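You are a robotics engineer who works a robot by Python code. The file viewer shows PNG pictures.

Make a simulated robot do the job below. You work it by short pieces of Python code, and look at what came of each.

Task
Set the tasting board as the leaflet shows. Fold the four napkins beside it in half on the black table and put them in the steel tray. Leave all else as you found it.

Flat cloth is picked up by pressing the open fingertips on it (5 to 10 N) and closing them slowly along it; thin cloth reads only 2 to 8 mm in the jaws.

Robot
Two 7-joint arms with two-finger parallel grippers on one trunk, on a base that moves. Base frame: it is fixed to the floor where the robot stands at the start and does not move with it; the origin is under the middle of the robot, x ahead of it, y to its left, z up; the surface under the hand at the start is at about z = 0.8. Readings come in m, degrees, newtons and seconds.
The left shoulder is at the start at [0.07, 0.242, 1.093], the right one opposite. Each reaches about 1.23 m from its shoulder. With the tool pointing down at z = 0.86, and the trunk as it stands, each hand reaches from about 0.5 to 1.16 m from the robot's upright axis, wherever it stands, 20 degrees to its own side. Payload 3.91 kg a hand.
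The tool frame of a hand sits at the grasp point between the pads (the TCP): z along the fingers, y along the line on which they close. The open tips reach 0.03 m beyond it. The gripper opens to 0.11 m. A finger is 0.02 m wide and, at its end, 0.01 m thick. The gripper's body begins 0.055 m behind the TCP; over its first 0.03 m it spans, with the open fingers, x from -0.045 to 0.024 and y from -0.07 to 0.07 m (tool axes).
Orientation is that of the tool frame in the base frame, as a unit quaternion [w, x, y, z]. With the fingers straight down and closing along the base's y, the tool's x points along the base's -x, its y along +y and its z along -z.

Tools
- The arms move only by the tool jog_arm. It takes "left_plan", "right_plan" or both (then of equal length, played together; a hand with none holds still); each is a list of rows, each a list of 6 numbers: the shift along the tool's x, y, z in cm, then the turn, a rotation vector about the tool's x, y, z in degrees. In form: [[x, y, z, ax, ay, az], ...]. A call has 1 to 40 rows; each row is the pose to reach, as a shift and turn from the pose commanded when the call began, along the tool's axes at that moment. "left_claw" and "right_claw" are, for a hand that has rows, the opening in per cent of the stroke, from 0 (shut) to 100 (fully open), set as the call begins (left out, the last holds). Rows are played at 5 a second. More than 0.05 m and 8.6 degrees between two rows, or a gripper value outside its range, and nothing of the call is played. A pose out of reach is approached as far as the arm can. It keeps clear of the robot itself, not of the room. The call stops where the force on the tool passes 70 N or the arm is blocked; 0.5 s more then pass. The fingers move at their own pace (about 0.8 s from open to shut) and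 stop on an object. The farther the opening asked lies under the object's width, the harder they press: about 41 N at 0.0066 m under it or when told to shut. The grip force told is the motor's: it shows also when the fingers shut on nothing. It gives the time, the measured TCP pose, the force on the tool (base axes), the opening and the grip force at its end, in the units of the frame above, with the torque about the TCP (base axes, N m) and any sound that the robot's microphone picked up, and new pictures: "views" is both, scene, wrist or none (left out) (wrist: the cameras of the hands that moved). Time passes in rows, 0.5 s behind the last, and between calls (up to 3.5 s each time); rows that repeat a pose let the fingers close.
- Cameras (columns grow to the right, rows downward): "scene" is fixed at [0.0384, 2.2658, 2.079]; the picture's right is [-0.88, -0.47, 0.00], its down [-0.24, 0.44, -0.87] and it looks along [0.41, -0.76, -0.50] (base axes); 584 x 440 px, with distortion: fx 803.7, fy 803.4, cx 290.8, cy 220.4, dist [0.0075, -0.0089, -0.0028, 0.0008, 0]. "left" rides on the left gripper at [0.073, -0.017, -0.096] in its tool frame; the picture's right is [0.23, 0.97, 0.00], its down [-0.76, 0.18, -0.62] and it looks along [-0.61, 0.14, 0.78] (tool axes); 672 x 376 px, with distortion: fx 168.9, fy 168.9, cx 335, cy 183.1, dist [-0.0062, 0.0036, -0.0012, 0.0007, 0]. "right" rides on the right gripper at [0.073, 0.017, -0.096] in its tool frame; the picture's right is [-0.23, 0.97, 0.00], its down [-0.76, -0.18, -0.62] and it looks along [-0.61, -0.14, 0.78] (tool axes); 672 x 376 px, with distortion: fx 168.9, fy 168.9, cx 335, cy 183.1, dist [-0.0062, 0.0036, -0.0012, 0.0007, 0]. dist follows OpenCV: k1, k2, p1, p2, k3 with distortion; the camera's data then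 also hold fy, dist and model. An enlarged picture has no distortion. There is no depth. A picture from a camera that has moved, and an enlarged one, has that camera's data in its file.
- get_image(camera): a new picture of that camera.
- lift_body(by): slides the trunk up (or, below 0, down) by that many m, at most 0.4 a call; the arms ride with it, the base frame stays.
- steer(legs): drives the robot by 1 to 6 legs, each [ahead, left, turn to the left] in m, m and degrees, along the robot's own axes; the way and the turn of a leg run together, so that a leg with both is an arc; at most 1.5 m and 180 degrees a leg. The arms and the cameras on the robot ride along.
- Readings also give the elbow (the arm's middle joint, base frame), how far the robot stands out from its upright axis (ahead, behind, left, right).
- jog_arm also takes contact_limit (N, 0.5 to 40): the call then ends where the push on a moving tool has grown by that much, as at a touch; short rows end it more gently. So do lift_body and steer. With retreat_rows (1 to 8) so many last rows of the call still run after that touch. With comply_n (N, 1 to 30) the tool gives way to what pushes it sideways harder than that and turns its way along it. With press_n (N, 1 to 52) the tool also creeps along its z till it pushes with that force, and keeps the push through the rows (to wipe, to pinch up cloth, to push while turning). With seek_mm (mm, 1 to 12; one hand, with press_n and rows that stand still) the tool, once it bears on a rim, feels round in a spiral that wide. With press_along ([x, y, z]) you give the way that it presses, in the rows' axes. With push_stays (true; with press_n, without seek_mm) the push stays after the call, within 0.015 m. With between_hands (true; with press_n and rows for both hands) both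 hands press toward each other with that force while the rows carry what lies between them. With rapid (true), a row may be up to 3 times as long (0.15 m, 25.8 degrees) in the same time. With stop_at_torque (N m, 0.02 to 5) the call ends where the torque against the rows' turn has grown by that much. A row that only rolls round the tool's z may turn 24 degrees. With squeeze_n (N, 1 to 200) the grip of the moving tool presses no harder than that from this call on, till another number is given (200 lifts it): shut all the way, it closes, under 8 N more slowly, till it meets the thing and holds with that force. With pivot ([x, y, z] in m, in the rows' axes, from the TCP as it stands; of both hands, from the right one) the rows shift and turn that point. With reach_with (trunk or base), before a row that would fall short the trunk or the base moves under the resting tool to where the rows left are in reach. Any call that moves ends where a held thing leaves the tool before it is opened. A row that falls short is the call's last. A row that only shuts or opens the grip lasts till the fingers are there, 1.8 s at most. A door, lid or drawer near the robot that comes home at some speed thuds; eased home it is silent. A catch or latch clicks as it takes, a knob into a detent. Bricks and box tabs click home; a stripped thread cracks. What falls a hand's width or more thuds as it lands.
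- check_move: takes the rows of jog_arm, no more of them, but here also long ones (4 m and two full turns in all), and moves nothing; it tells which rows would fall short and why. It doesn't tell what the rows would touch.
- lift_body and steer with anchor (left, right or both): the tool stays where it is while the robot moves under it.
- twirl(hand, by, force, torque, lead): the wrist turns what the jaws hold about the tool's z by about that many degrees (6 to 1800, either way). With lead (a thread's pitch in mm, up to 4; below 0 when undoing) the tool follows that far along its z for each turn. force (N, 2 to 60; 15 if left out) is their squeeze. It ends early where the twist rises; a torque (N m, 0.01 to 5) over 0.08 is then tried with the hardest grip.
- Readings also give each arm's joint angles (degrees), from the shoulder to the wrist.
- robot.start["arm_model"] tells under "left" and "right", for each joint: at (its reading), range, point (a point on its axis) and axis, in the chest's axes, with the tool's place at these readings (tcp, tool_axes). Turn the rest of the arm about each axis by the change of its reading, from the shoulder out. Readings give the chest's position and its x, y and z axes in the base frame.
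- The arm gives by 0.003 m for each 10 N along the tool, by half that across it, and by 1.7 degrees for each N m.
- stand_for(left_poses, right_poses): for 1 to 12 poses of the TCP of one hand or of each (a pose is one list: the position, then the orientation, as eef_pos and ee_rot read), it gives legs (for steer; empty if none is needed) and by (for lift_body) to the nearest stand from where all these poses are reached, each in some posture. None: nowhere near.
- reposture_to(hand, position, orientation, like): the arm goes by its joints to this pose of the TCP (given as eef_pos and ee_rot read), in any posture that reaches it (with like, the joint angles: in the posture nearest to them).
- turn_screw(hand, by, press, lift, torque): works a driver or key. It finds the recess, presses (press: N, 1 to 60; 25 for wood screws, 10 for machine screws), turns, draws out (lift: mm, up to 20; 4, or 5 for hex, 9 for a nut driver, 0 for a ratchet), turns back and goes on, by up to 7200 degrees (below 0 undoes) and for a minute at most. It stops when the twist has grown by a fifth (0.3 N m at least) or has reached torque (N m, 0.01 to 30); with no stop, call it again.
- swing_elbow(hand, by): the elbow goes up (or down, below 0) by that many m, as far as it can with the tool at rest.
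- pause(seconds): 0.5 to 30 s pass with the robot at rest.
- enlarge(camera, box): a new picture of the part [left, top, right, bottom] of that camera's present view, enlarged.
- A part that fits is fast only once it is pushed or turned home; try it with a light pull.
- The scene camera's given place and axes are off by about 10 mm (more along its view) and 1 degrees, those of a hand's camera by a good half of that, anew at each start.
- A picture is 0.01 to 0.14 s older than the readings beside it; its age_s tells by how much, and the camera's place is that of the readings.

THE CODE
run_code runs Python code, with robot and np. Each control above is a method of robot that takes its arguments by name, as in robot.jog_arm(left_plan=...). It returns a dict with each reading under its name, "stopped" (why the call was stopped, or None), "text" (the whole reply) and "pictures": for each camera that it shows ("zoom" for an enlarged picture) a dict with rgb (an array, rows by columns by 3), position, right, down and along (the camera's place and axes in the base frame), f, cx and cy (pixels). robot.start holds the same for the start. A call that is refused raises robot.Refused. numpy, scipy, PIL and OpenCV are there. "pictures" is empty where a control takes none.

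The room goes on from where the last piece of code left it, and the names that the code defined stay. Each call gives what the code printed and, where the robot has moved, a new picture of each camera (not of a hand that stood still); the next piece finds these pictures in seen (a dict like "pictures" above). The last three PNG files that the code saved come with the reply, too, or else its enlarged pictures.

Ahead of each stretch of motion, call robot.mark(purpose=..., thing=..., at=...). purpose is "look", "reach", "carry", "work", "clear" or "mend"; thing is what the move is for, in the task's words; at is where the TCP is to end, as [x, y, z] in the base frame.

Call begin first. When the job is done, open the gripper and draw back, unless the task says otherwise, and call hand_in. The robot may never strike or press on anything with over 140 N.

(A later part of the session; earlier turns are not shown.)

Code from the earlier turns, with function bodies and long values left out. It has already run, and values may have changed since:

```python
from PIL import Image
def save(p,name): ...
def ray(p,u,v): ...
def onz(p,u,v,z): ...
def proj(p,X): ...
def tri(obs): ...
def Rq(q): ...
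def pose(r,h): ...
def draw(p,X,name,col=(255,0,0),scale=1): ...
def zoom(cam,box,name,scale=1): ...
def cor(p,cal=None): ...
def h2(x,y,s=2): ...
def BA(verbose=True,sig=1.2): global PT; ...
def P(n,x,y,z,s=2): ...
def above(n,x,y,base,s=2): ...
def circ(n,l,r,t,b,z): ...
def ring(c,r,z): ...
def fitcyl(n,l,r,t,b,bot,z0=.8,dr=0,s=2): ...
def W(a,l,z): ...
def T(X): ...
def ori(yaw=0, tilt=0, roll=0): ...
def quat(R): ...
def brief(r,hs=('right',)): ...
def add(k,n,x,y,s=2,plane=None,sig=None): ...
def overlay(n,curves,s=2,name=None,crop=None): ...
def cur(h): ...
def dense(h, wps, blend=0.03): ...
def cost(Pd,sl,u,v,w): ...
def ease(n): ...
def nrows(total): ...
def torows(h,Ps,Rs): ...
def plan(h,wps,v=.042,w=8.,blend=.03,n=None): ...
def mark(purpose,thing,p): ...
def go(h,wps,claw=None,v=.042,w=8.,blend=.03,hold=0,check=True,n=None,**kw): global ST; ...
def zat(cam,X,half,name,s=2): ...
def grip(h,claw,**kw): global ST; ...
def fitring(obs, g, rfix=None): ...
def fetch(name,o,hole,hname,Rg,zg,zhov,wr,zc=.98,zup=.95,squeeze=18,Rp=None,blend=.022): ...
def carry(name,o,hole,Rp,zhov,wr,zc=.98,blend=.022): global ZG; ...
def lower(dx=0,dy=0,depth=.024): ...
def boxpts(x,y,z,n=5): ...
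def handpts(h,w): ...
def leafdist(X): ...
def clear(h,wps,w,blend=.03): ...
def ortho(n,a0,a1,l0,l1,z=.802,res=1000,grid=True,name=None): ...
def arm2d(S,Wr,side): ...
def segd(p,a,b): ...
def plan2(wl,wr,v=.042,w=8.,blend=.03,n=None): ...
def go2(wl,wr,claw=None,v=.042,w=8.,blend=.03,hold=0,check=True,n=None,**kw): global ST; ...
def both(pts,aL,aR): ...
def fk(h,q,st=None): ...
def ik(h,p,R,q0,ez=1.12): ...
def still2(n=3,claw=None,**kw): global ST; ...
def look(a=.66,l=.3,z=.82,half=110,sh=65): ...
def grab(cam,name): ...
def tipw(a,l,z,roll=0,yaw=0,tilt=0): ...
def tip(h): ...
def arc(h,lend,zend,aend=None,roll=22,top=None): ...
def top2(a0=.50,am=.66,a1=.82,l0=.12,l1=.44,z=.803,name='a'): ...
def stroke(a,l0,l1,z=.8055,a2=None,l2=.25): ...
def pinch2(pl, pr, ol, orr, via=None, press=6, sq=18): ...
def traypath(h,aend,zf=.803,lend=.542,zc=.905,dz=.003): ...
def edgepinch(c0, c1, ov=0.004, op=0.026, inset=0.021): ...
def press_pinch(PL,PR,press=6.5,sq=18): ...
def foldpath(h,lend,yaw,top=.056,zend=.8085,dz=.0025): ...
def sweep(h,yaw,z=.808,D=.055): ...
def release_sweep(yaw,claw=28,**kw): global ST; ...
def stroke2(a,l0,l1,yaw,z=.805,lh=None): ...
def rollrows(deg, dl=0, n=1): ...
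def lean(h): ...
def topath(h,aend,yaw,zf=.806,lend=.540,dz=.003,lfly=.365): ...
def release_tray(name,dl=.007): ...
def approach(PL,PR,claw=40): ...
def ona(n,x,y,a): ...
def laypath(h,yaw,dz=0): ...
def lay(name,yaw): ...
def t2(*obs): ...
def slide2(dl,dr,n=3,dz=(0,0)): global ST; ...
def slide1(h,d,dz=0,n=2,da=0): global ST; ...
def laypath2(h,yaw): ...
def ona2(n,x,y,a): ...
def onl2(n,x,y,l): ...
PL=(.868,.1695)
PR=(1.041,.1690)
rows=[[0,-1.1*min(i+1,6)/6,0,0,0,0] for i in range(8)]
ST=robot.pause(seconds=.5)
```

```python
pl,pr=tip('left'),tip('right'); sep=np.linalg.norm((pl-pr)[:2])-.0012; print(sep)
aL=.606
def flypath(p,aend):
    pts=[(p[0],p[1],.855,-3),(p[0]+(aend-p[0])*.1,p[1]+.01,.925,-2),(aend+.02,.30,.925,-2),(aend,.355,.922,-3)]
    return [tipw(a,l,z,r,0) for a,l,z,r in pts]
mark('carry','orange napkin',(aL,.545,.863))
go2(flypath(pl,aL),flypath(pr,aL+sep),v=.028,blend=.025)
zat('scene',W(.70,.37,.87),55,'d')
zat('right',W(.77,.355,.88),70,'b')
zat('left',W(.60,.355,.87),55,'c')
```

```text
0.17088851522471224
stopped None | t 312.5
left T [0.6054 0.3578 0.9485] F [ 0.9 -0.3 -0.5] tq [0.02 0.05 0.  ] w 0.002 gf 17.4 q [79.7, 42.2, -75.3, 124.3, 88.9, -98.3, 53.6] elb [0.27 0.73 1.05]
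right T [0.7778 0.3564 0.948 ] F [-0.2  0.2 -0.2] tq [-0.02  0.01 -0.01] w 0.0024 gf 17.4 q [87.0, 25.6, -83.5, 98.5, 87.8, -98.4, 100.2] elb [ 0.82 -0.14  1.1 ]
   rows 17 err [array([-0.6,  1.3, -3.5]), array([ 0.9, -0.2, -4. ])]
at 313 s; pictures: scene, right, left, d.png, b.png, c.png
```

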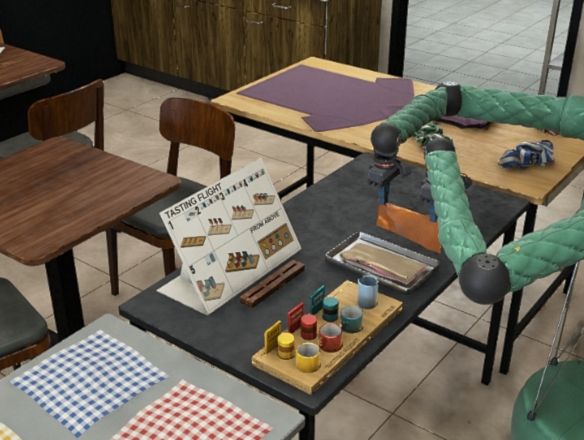

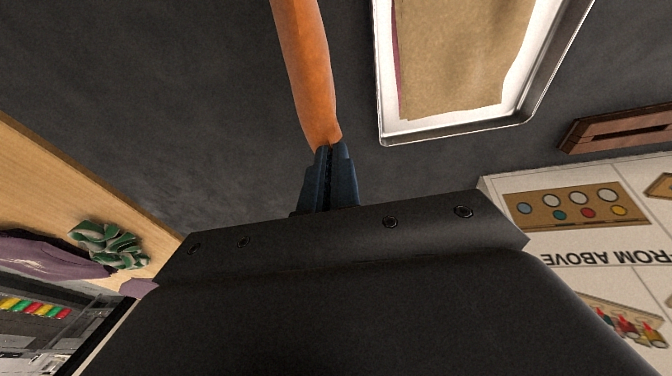

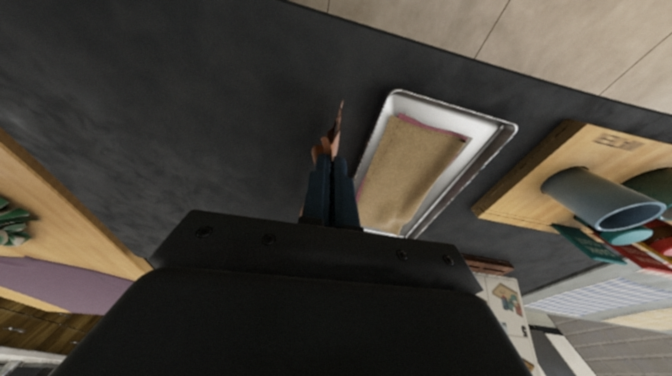

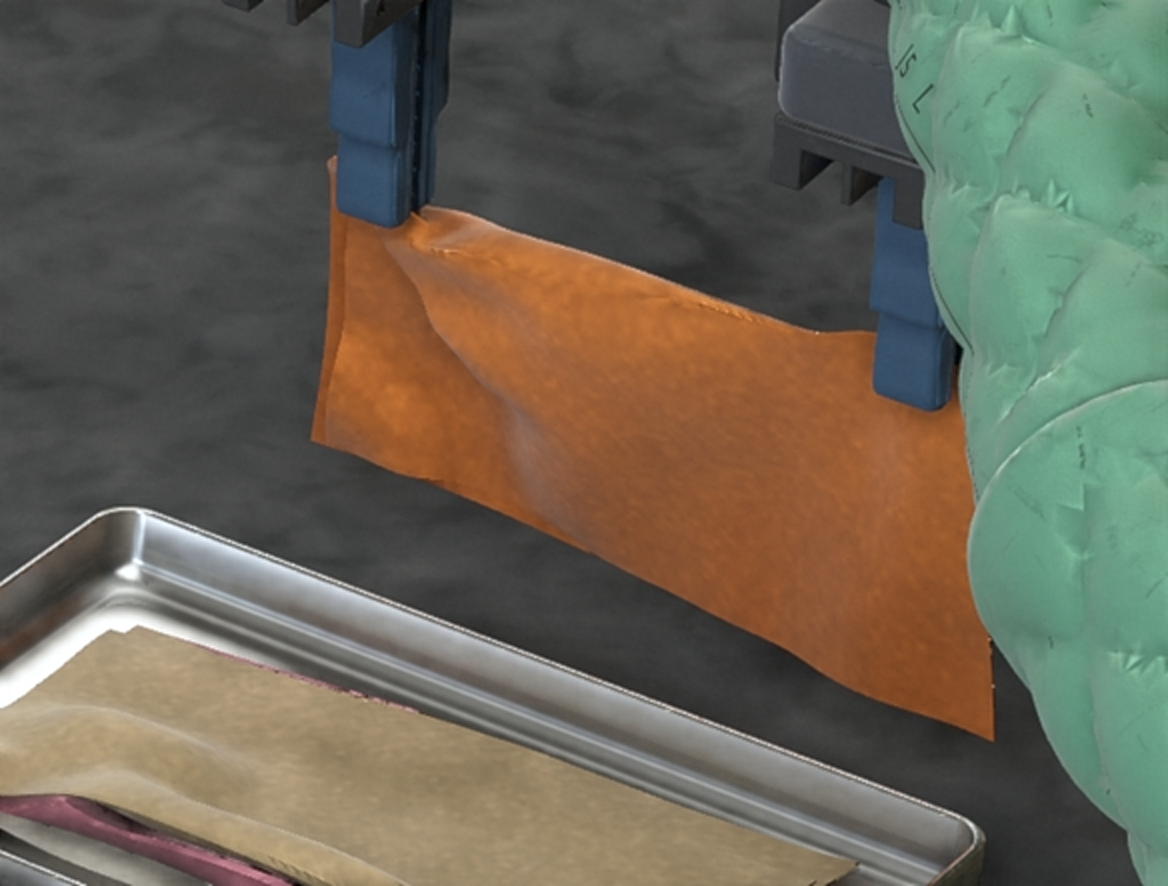

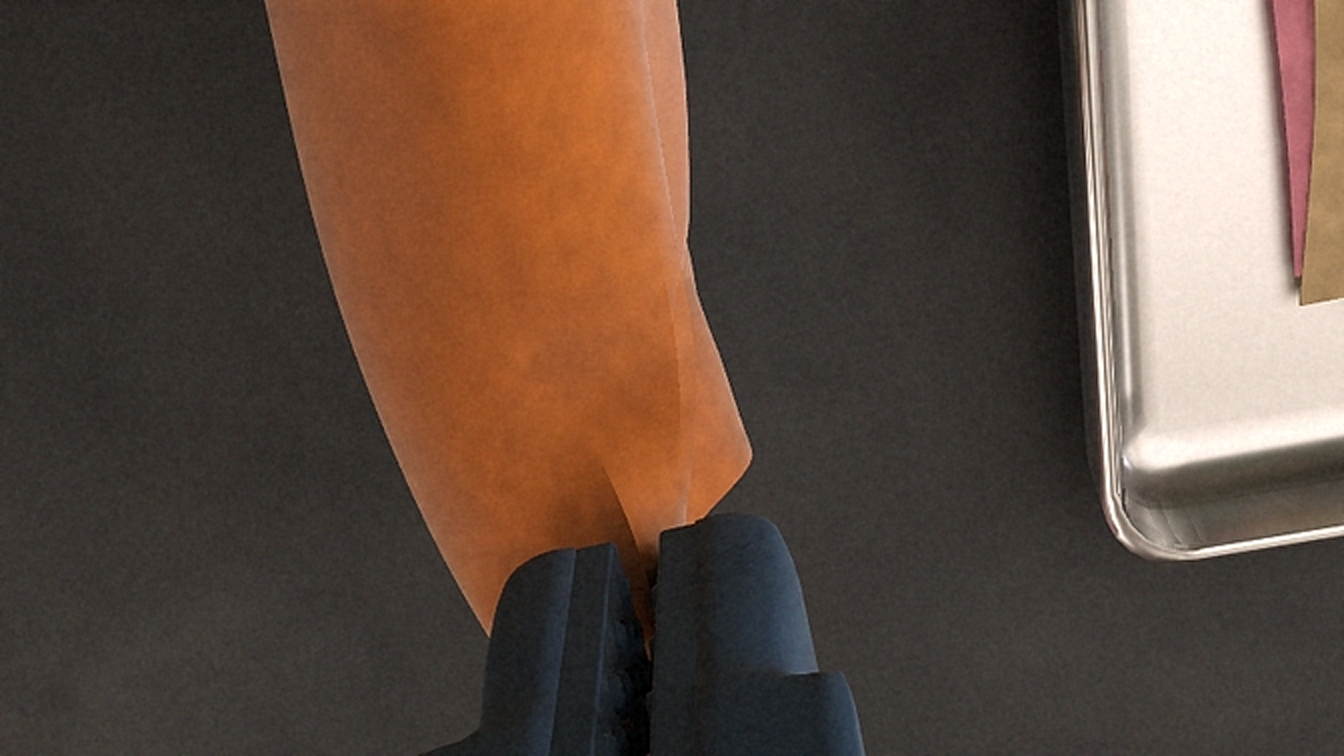

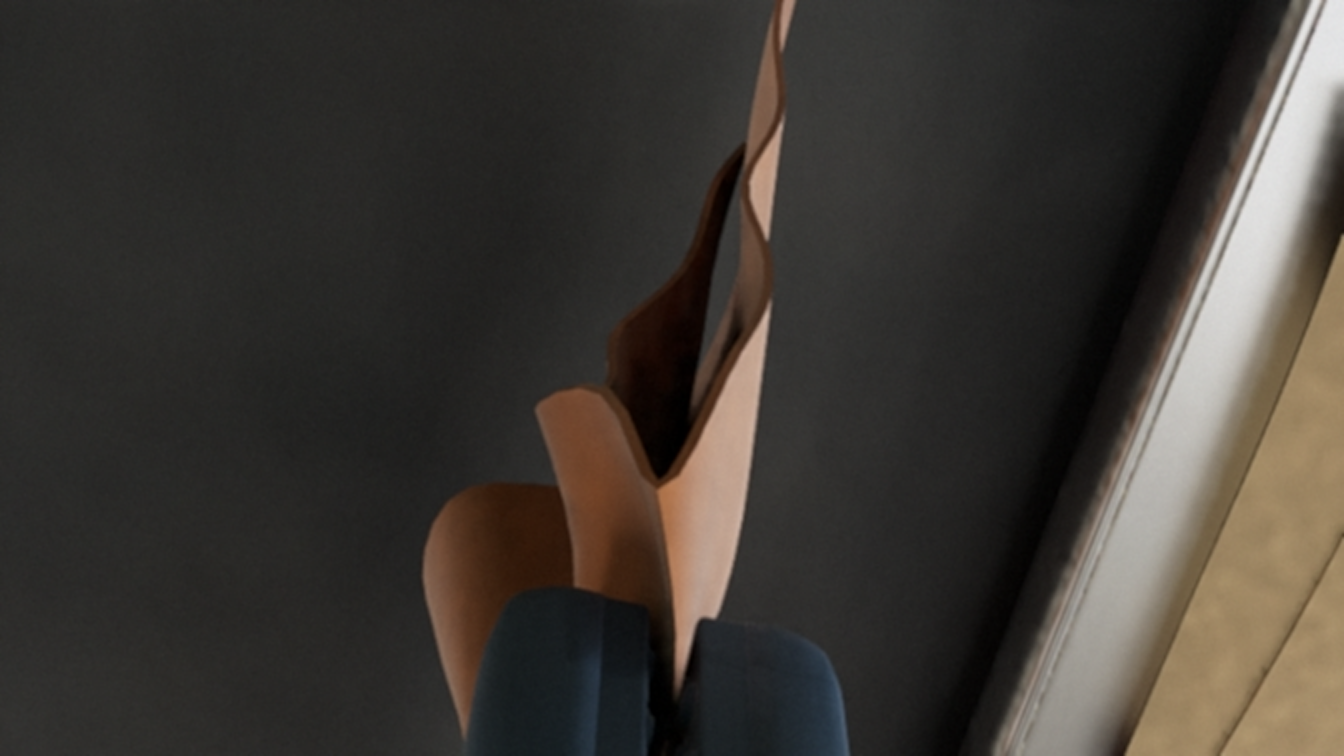

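```python
def inpath(aend,lend,zf=.817):
    pts=[(aend,.41,.912,-8),(aend,lend-.07,zf+.092,-12),(aend,lend-.025,zf+.06,-17),(aend,lend,zf+.018,-20)]
    return [tipw(a,l,z,r,0) for a,l,z,r in pts]
go2(inpath(aL,.538),inpath(aL+sep,.532),v=.022,blend=.025)
print(tip('left'),tip('right'))
top2(a0=.52,am=.70,a1=.86,l0=.38,l1=.62,z=.812)
zat('scene',W(.69,.50,.812),52,'d')
zat('left',W(.61,.49,.812),85,'c')
```

```text
stopped None | t 316.1
left T [0.6052 0.548  0.8626] F [ 0.6 -0.2 -0.5] tq [ 0.02  0.05 -0.02] w 0.002 gf 17.0 q [68.8, 57.2, -71.5, 110.2, 97.3, -86.0, 23.5] elb [0.13 0.77 1.02]
right T [0.7759 0.5422 0.8625] F [ 0.2 -0.5 -0.1] tq [ 0.09  0.03 -0.02] w 0.0024 gf 17.4 q [87.3, -1.1, -94.5, 61.9, 89.5, -104.2, 90.5] elb [0.74 0.1  1.1 ]
   rows 12 err [array([-0.8, -0.3, -0.6]), array([-1. , -0.1, -0.7])]
[0.6052 0.5377 0.8344] [0.7759 0.5319 0.8343]
at 316 s; pictures: scene, right, left, a.png, d.png, c.png
```

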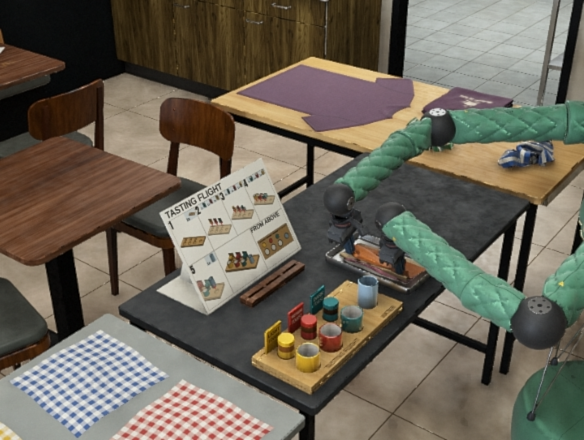

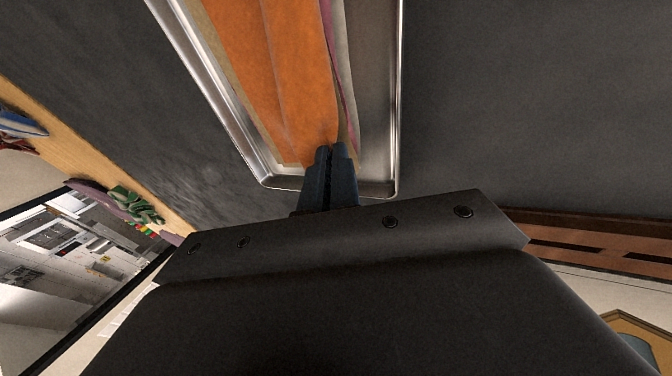

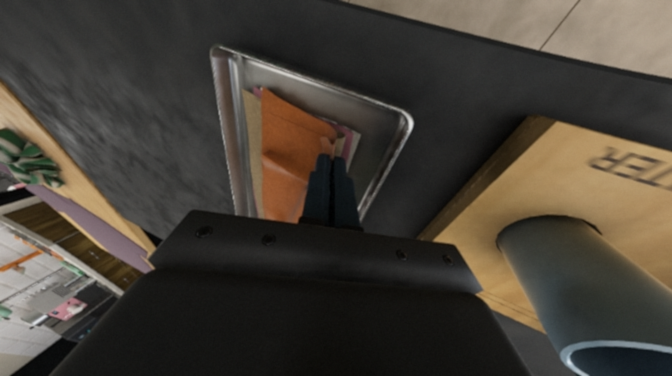

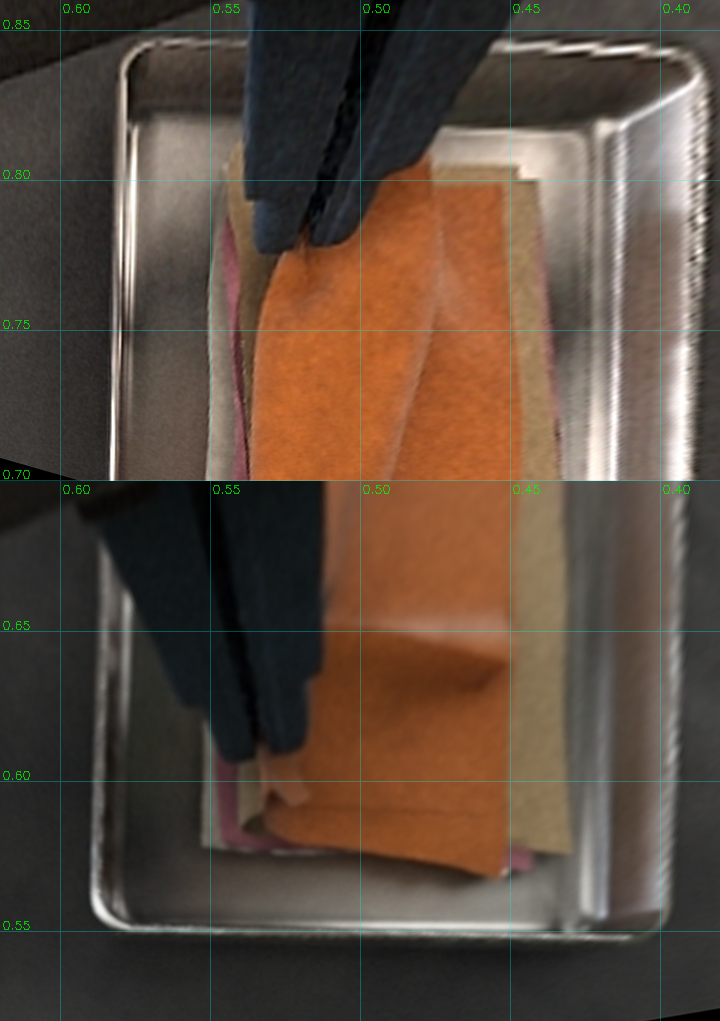

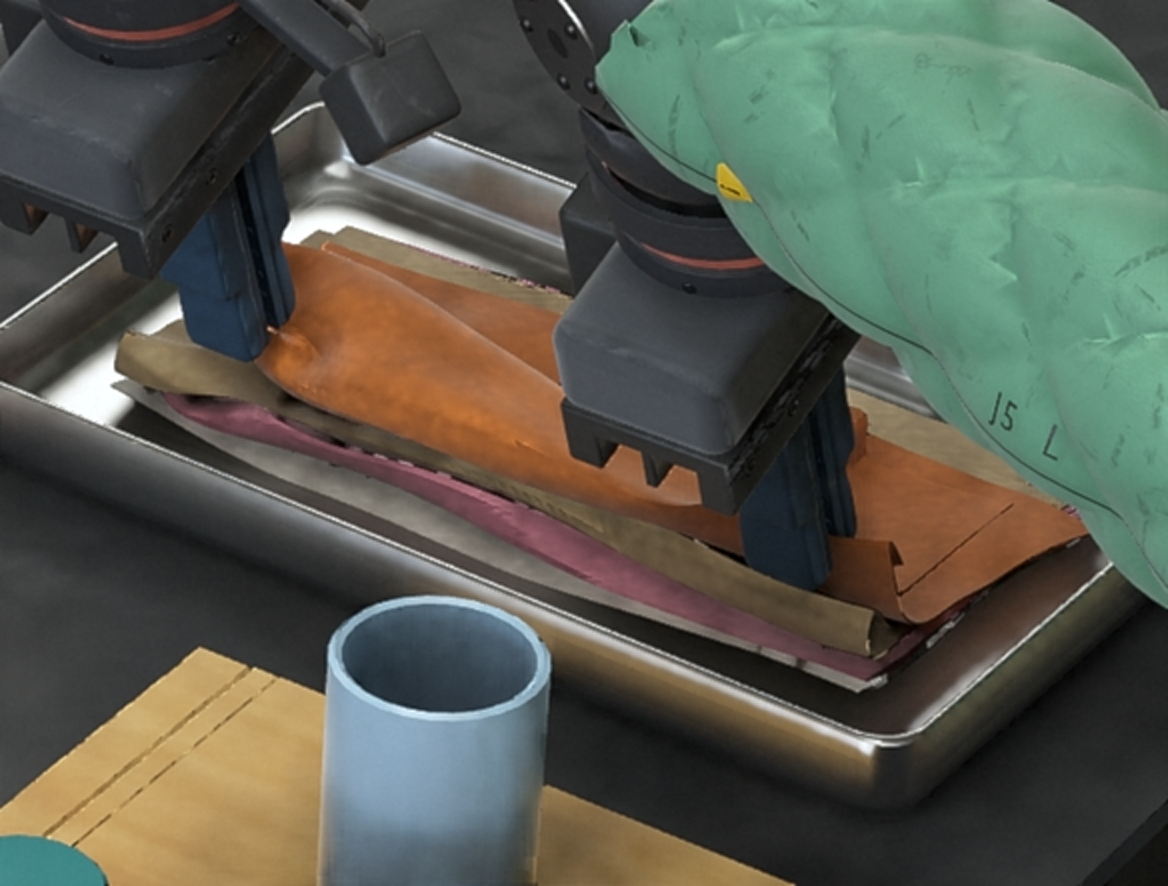

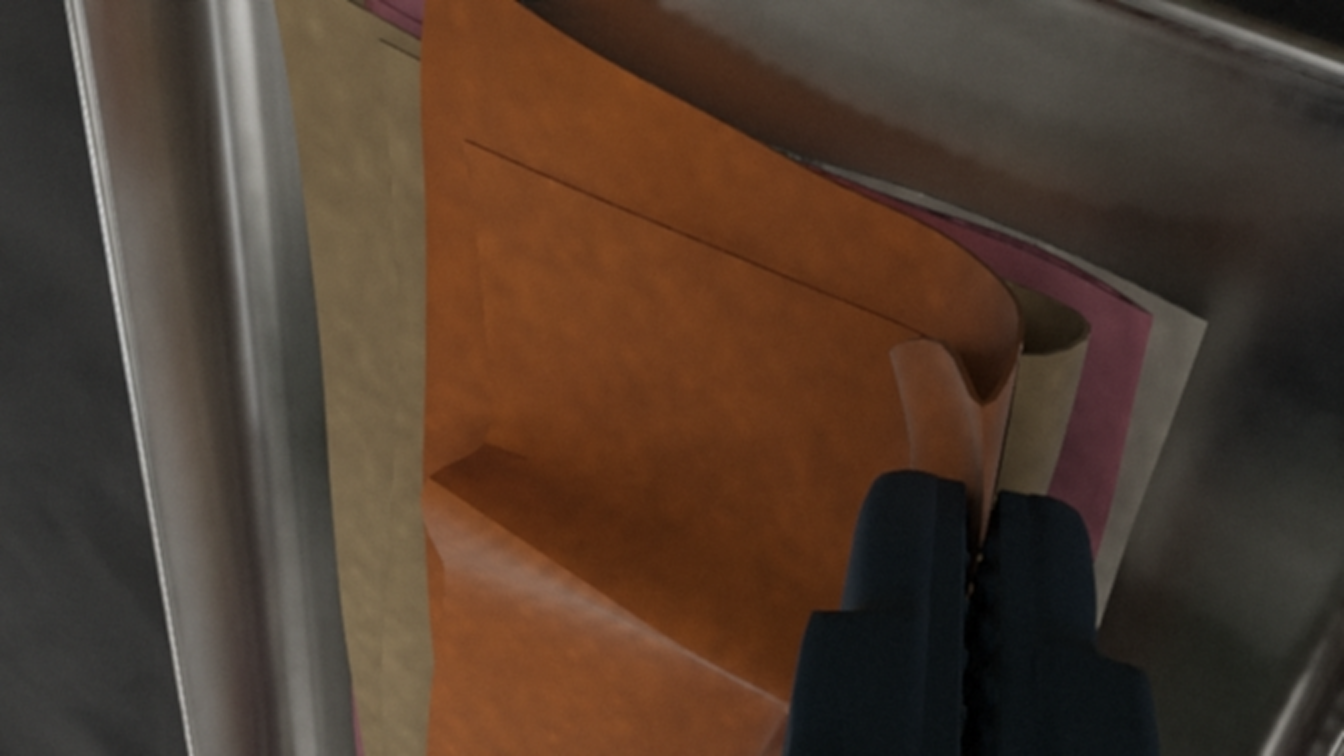

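```python
release_tray('orange napkin',dl=0)
top2(a0=.52,am=.70,a1=.86,l0=.38,l1=.62,z=.814)
zat('scene',W(.69,.50,.812),52,'d')
zat('left',W(.62,.50,.812),85,'c')
```

```text
stopped None | t 317.6
left T [0.6052 0.5437 0.9048] F [ 0.6 -0.3 -0.3] tq [ 0.03  0.06 -0.02] w 0.026 gf 0.1 q [72.9, 56.3, -71.6, 113.1, 93.0, -91.4, 28.0] elb [0.14 0.77 1.04]
right T [0.7768 0.539  0.9048] F [ 0.  -0.1 -0.2] tq [ 0.03 -0.01  0.  ] w 0.0264 gf 0.1 q [88.5, 2.7, -90.5, 67.8, 89.0, -100.7, 92.4] elb [0.75 0.07 1.11]
   rows 5 err [array([-0.1, -0.3,  0.5]), array([0.9, 0.8, 0.5])]
at 318 s; pictures: scene, right, left, a.png, d.png, c.png
```

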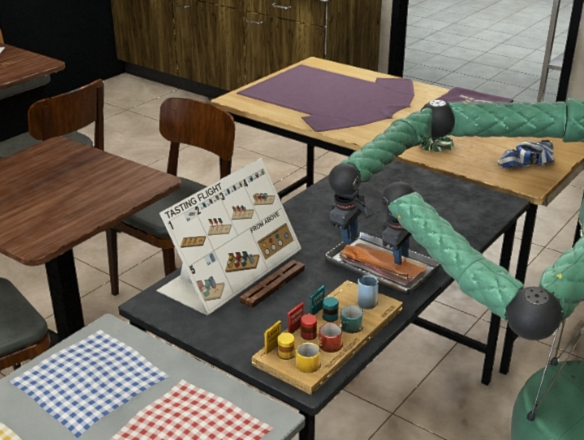

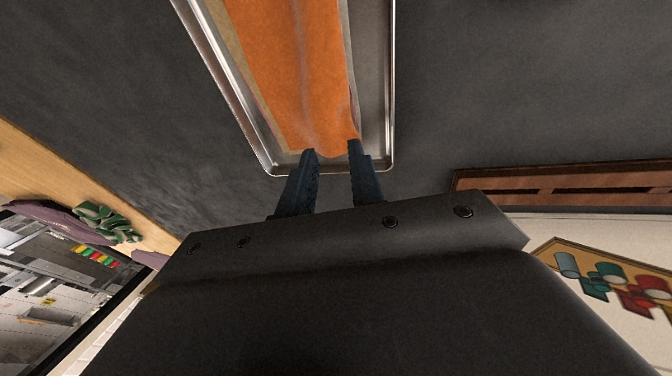

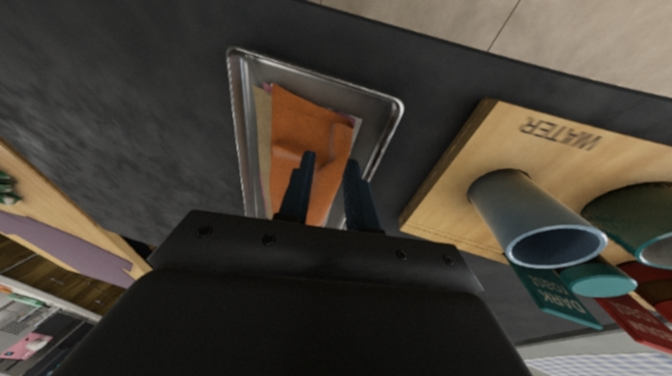

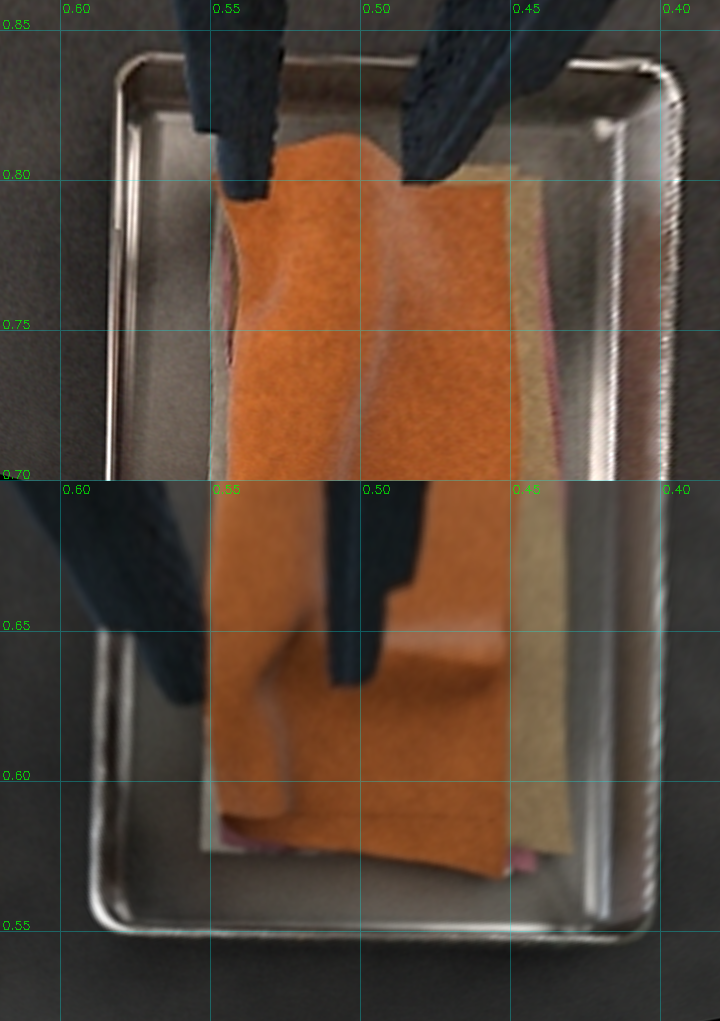

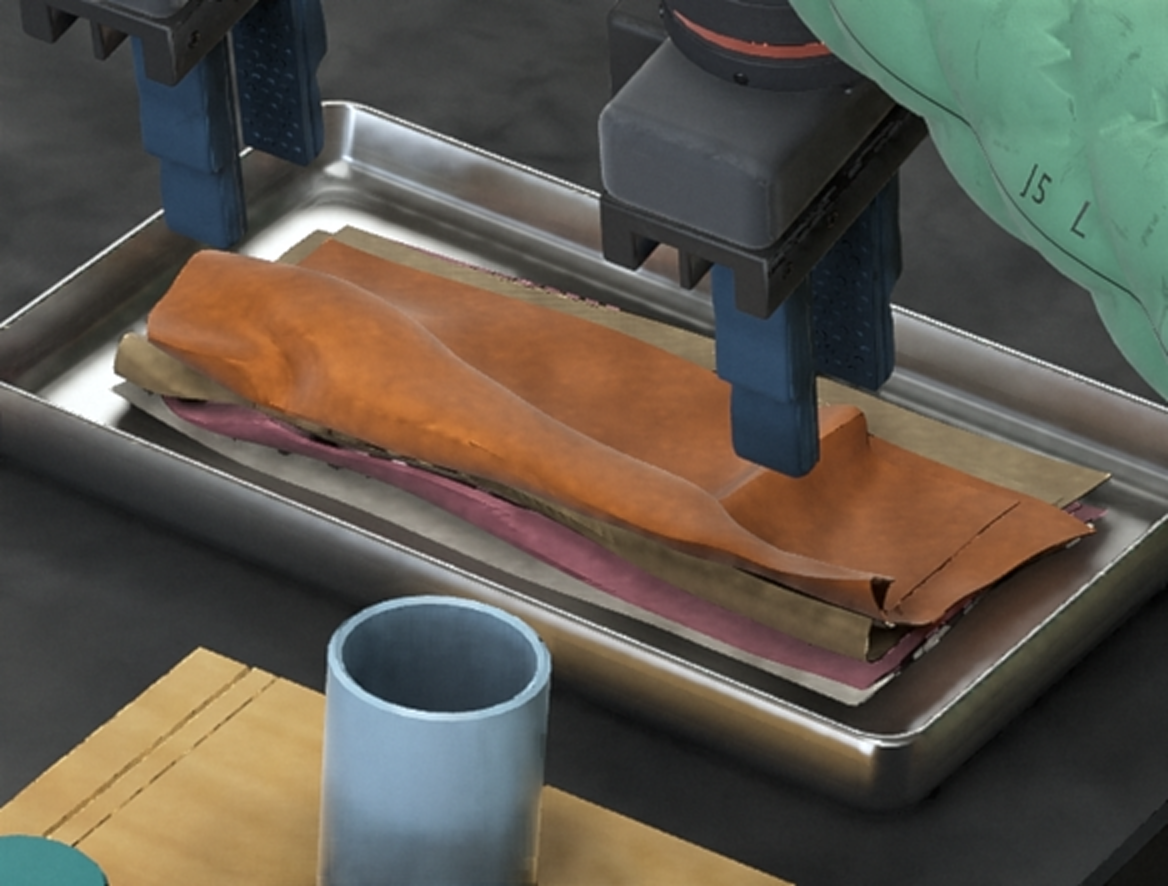

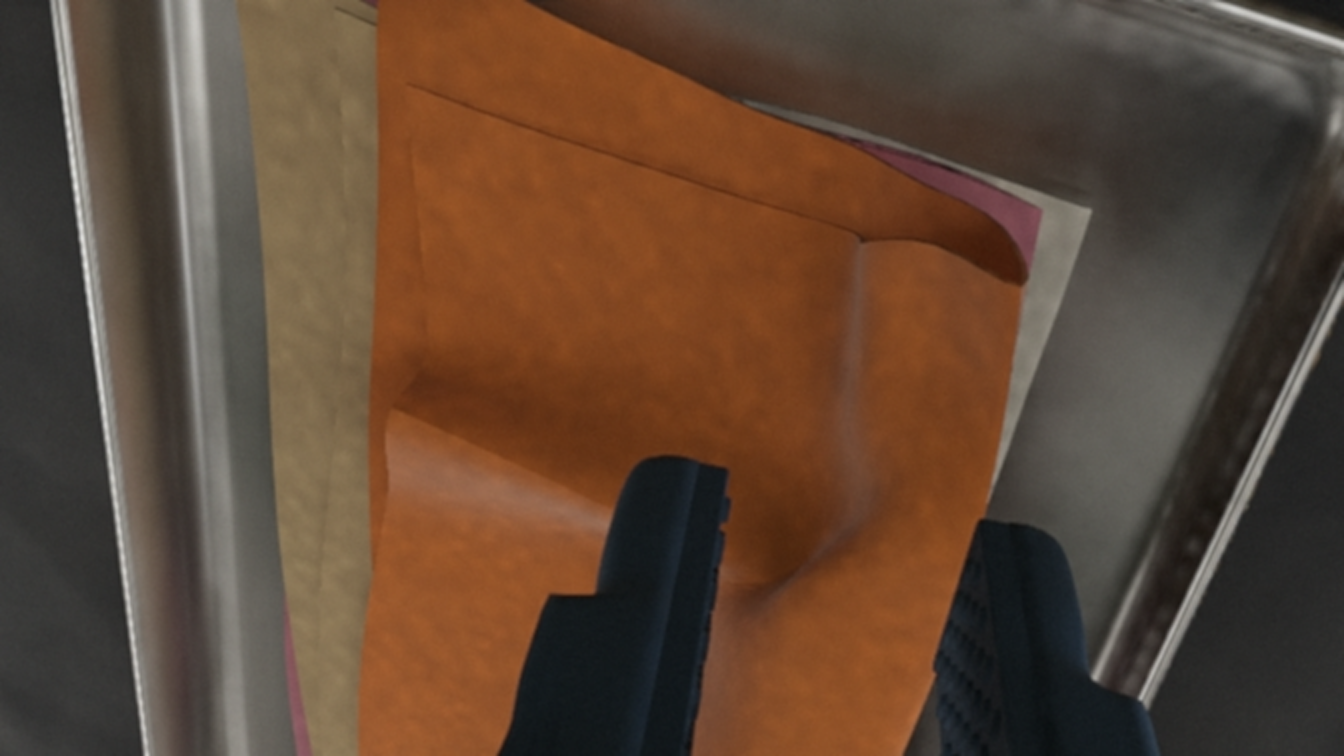

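```python
mark('work','orange napkin',(.772,.553,.847))
go('right',[tipw(.772,.475,.86,-3),tipw(.772,.466,.835,0),tipw(.772,.466,.8138,0),tipw(.772,.515,.8148,0),tipw(.772,.550,.8175,0),tipw(.772,.556,.828,0),tipw(.778,.545,.868,0)],claw=0,v=.018,blend=.008)
top2(a0=.52,am=.70,a1=.86,l0=.38,l1=.62,z=.814)
zat('scene',W(.69,.50,.812),52,'d')
```

```text
stopped None | t 321.2
right T [0.778  0.5444 0.8974] F [-0.1  0.3 -0.3] tq [-0.04 -0.02 -0.01] w 0.0 gf 17.1 q [86.9, 6.8, -88.3, 73.9, 86.0, -90.1, 94.6] elb [0.77 0.04 1.1 ]
   rows 16 err mm [-0.  -0.6 -0.6] deg [-0.1  -0.24 -0.19]
at 321 s; pictures: scene, right, a.png, d.png
```

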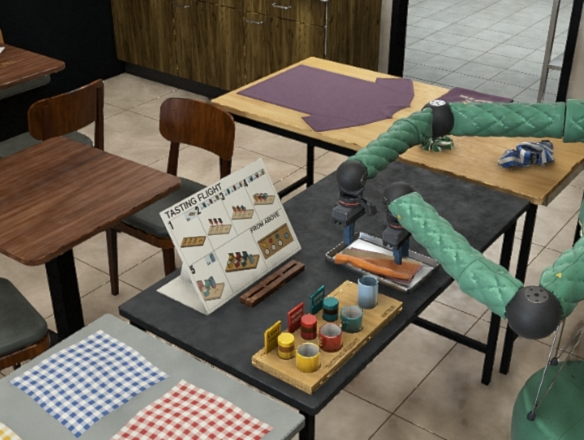

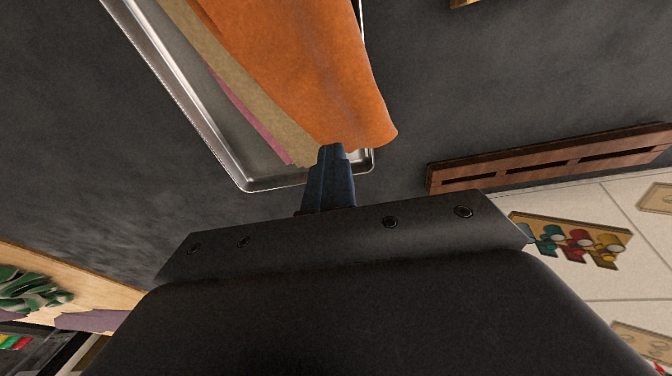

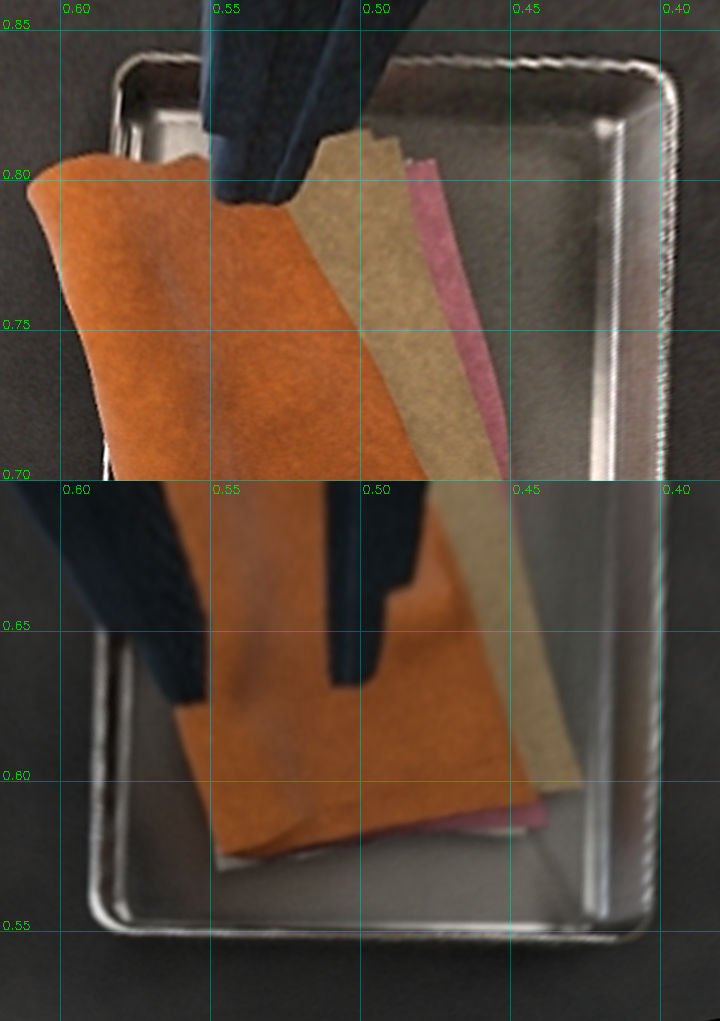

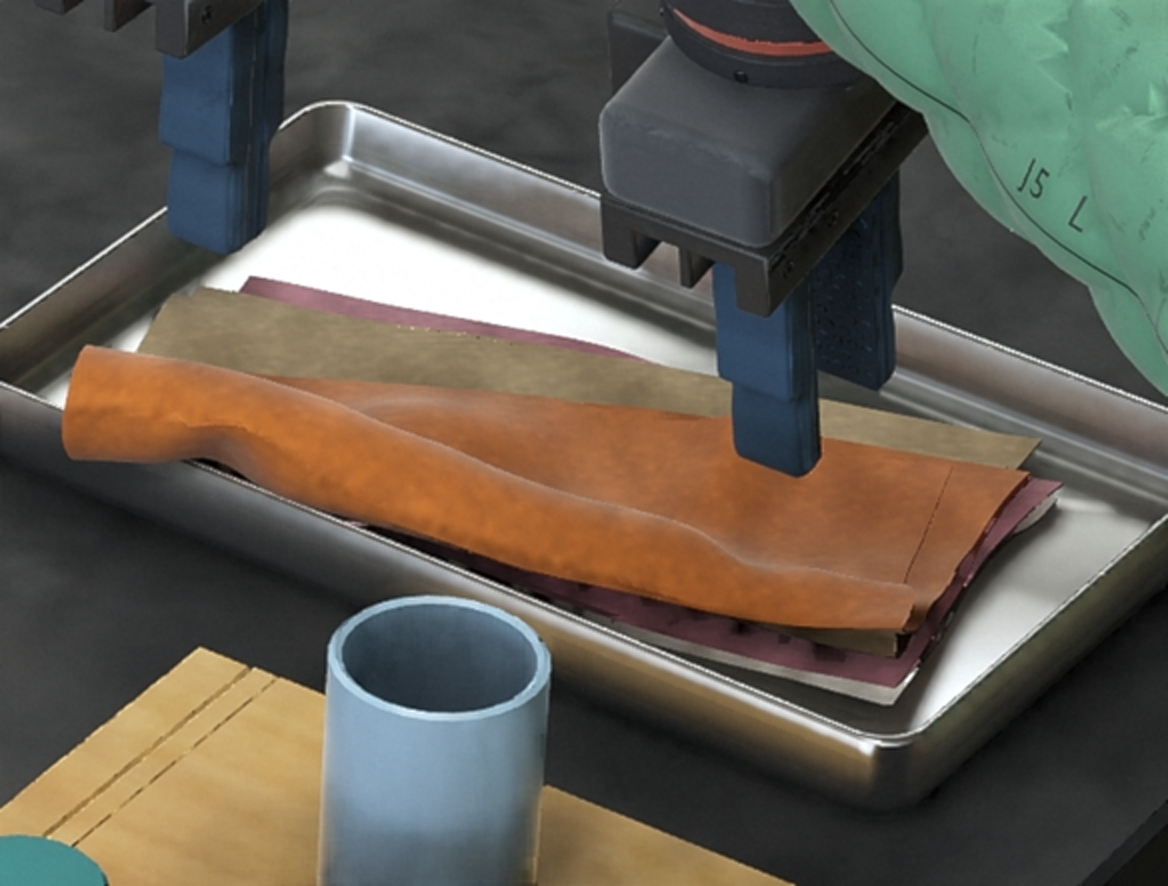

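```python
zat('right',W(.78,.56,.82),95,'b')
zat('scene',W(.77,.58,.82),30,'e')
grab('right','R'); im=ortho('R',.68,.98,.44,.80,z=.815,res=2500); Image.fromarray(im).save('a.png')
```

```text
at 321 s; pictures: b.png, e.png, a.png
```

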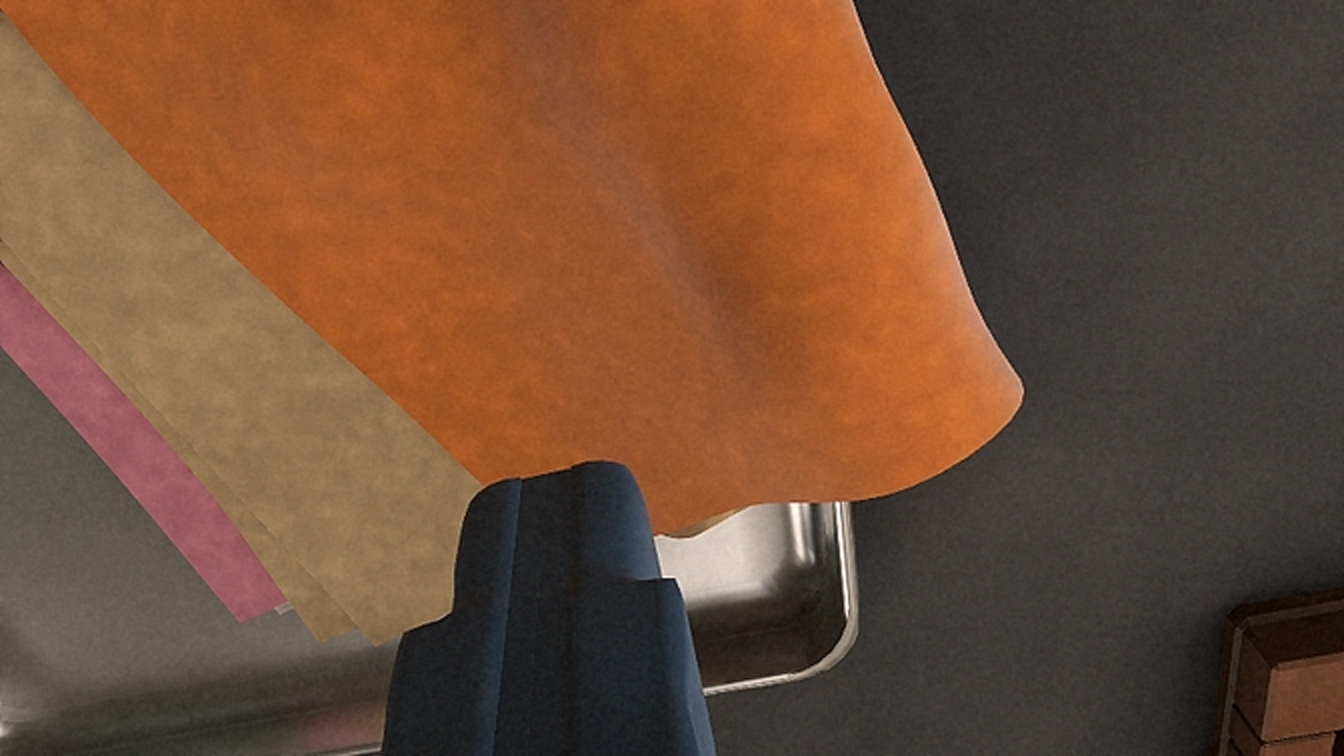

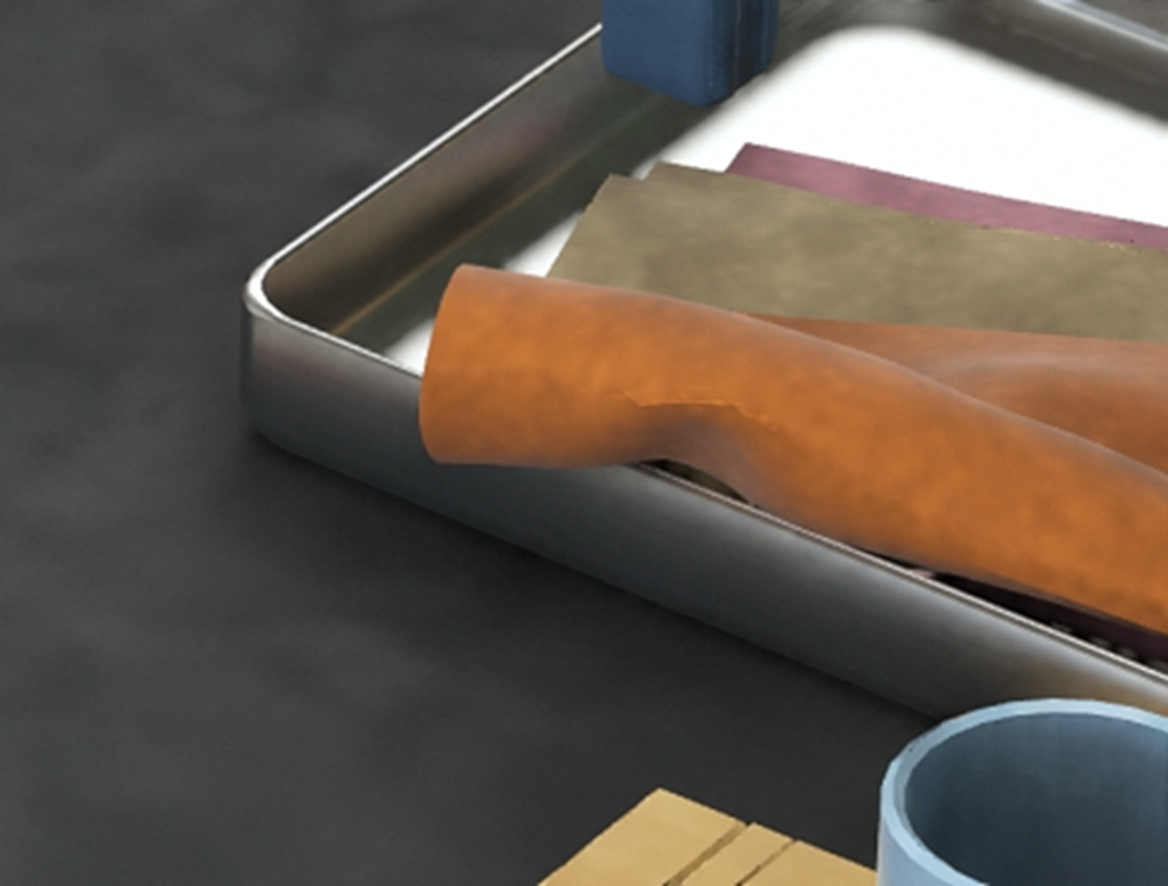

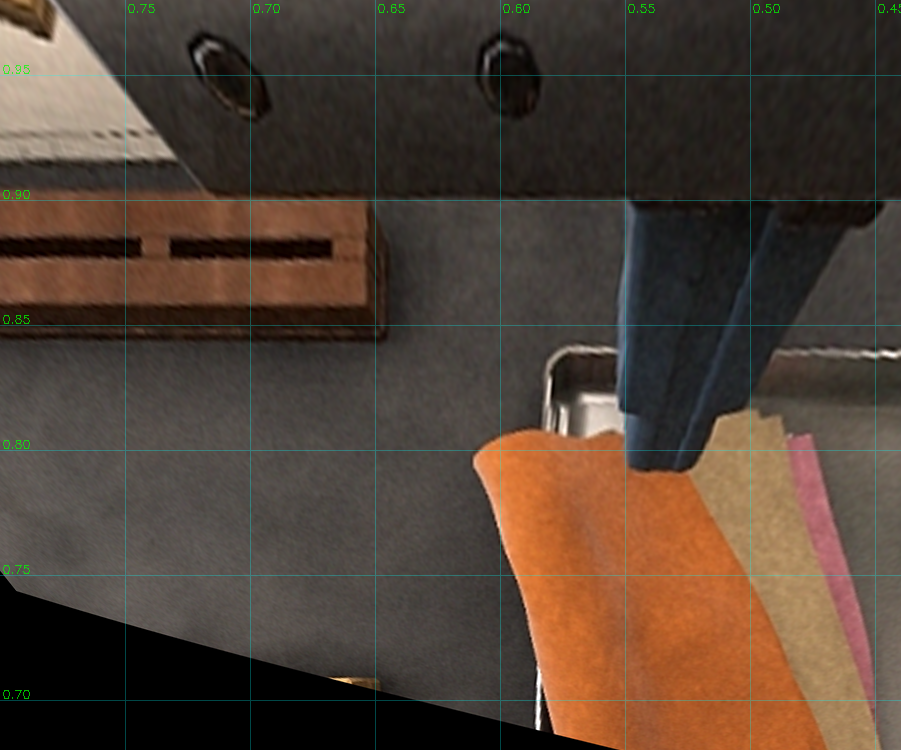

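```python
print('loop apex',t2(('e',422,400),('b',1022,390)))
print('rim corner',t2(('e',255,275),('b',840,655)))
for a in (.785,.79,.795): print(a,ona2('e',462,265,a),ona2('e',440,460,a))
print('top edge pts', [t2(('e',462,265),('b',x,y)) for x,y in((950,470),(900,492),(850,500))])
print('rim', onl2('e',800,530,.583), onl2('e',330,338,.583))
print('tan corner',t2(('e',660,163),('b',318,640)),t2(('e',610,175),('b',377,645)),'pink',t2(('e',745,143),('b',243,622)))
```

```text
loop apex (array([0.7849, 0.605 , 0.8367]), array([0.0003, 0.0003]))
rim corner (array([0.8321, 0.5779, 0.826 ]), array([0.0012, 0.0012]))
0.785 [0.785  0.5949 0.8549] [0.785  0.5991 0.823 ]
0.79 [0.79   0.5873 0.8492] [0.79   0.5915 0.8171]
0.795 [0.795  0.5796 0.8435] [0.795  0.5838 0.8112]
top edge pts [(array([0.7866, 0.592 , 0.8526]), array([0.0003, 0.0003])), (array([0.7904, 0.5863, 0.8484]), array([0.0002, 0.0002])), (array([0.7935, 0.5804, 0.8438]), array([0.001, 0.001]))]
rim [0.732  0.583  0.8229] [0.8159 0.583  0.8245]
tan corner (array([0.8209, 0.4837, 0.8043]), array([0.0005, 0.0005])) (array([0.8227, 0.4953, 0.8071]), array([0.0004, 0.0004])) pink (array([0.8132, 0.4719, 0.8051]), array([0.0003, 0.0003]))
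at 321 s; pictures: none, as the robot has not moved
```

```python
mark('mend','orange napkin',(.765,.577,.859))
go('right',[tipw(.768,.60,.872,-4),tipw(.765,.624,.862,-4),tipw(.765,.624,.8295,-4),tipw(.765,.577,.8295,-4)],v=.02,blend=.01)
top2(a0=.52,am=.70,a1=.86,l0=.38,l1=.62,z=.814)
zat('scene',W(.69,.50,.812),52,'d')
```

```text
stopped None | t 323.6
right T [0.7641 0.5795 0.8599] F [ 0.2  0.3 -0.3] tq [-0.04  0.02 -0.01] w 0.0 gf 17.4 q [85.2, 1.0, -90.2, 66.3, 85.9, -91.1, 93.0] elb [0.74 0.08 1.08]
   rows 10 err mm [-0.9  0.4  0.5] deg [ 0.17  0.52 -0.21]
at 324 s; pictures: scene, right, a.png, d.png
```

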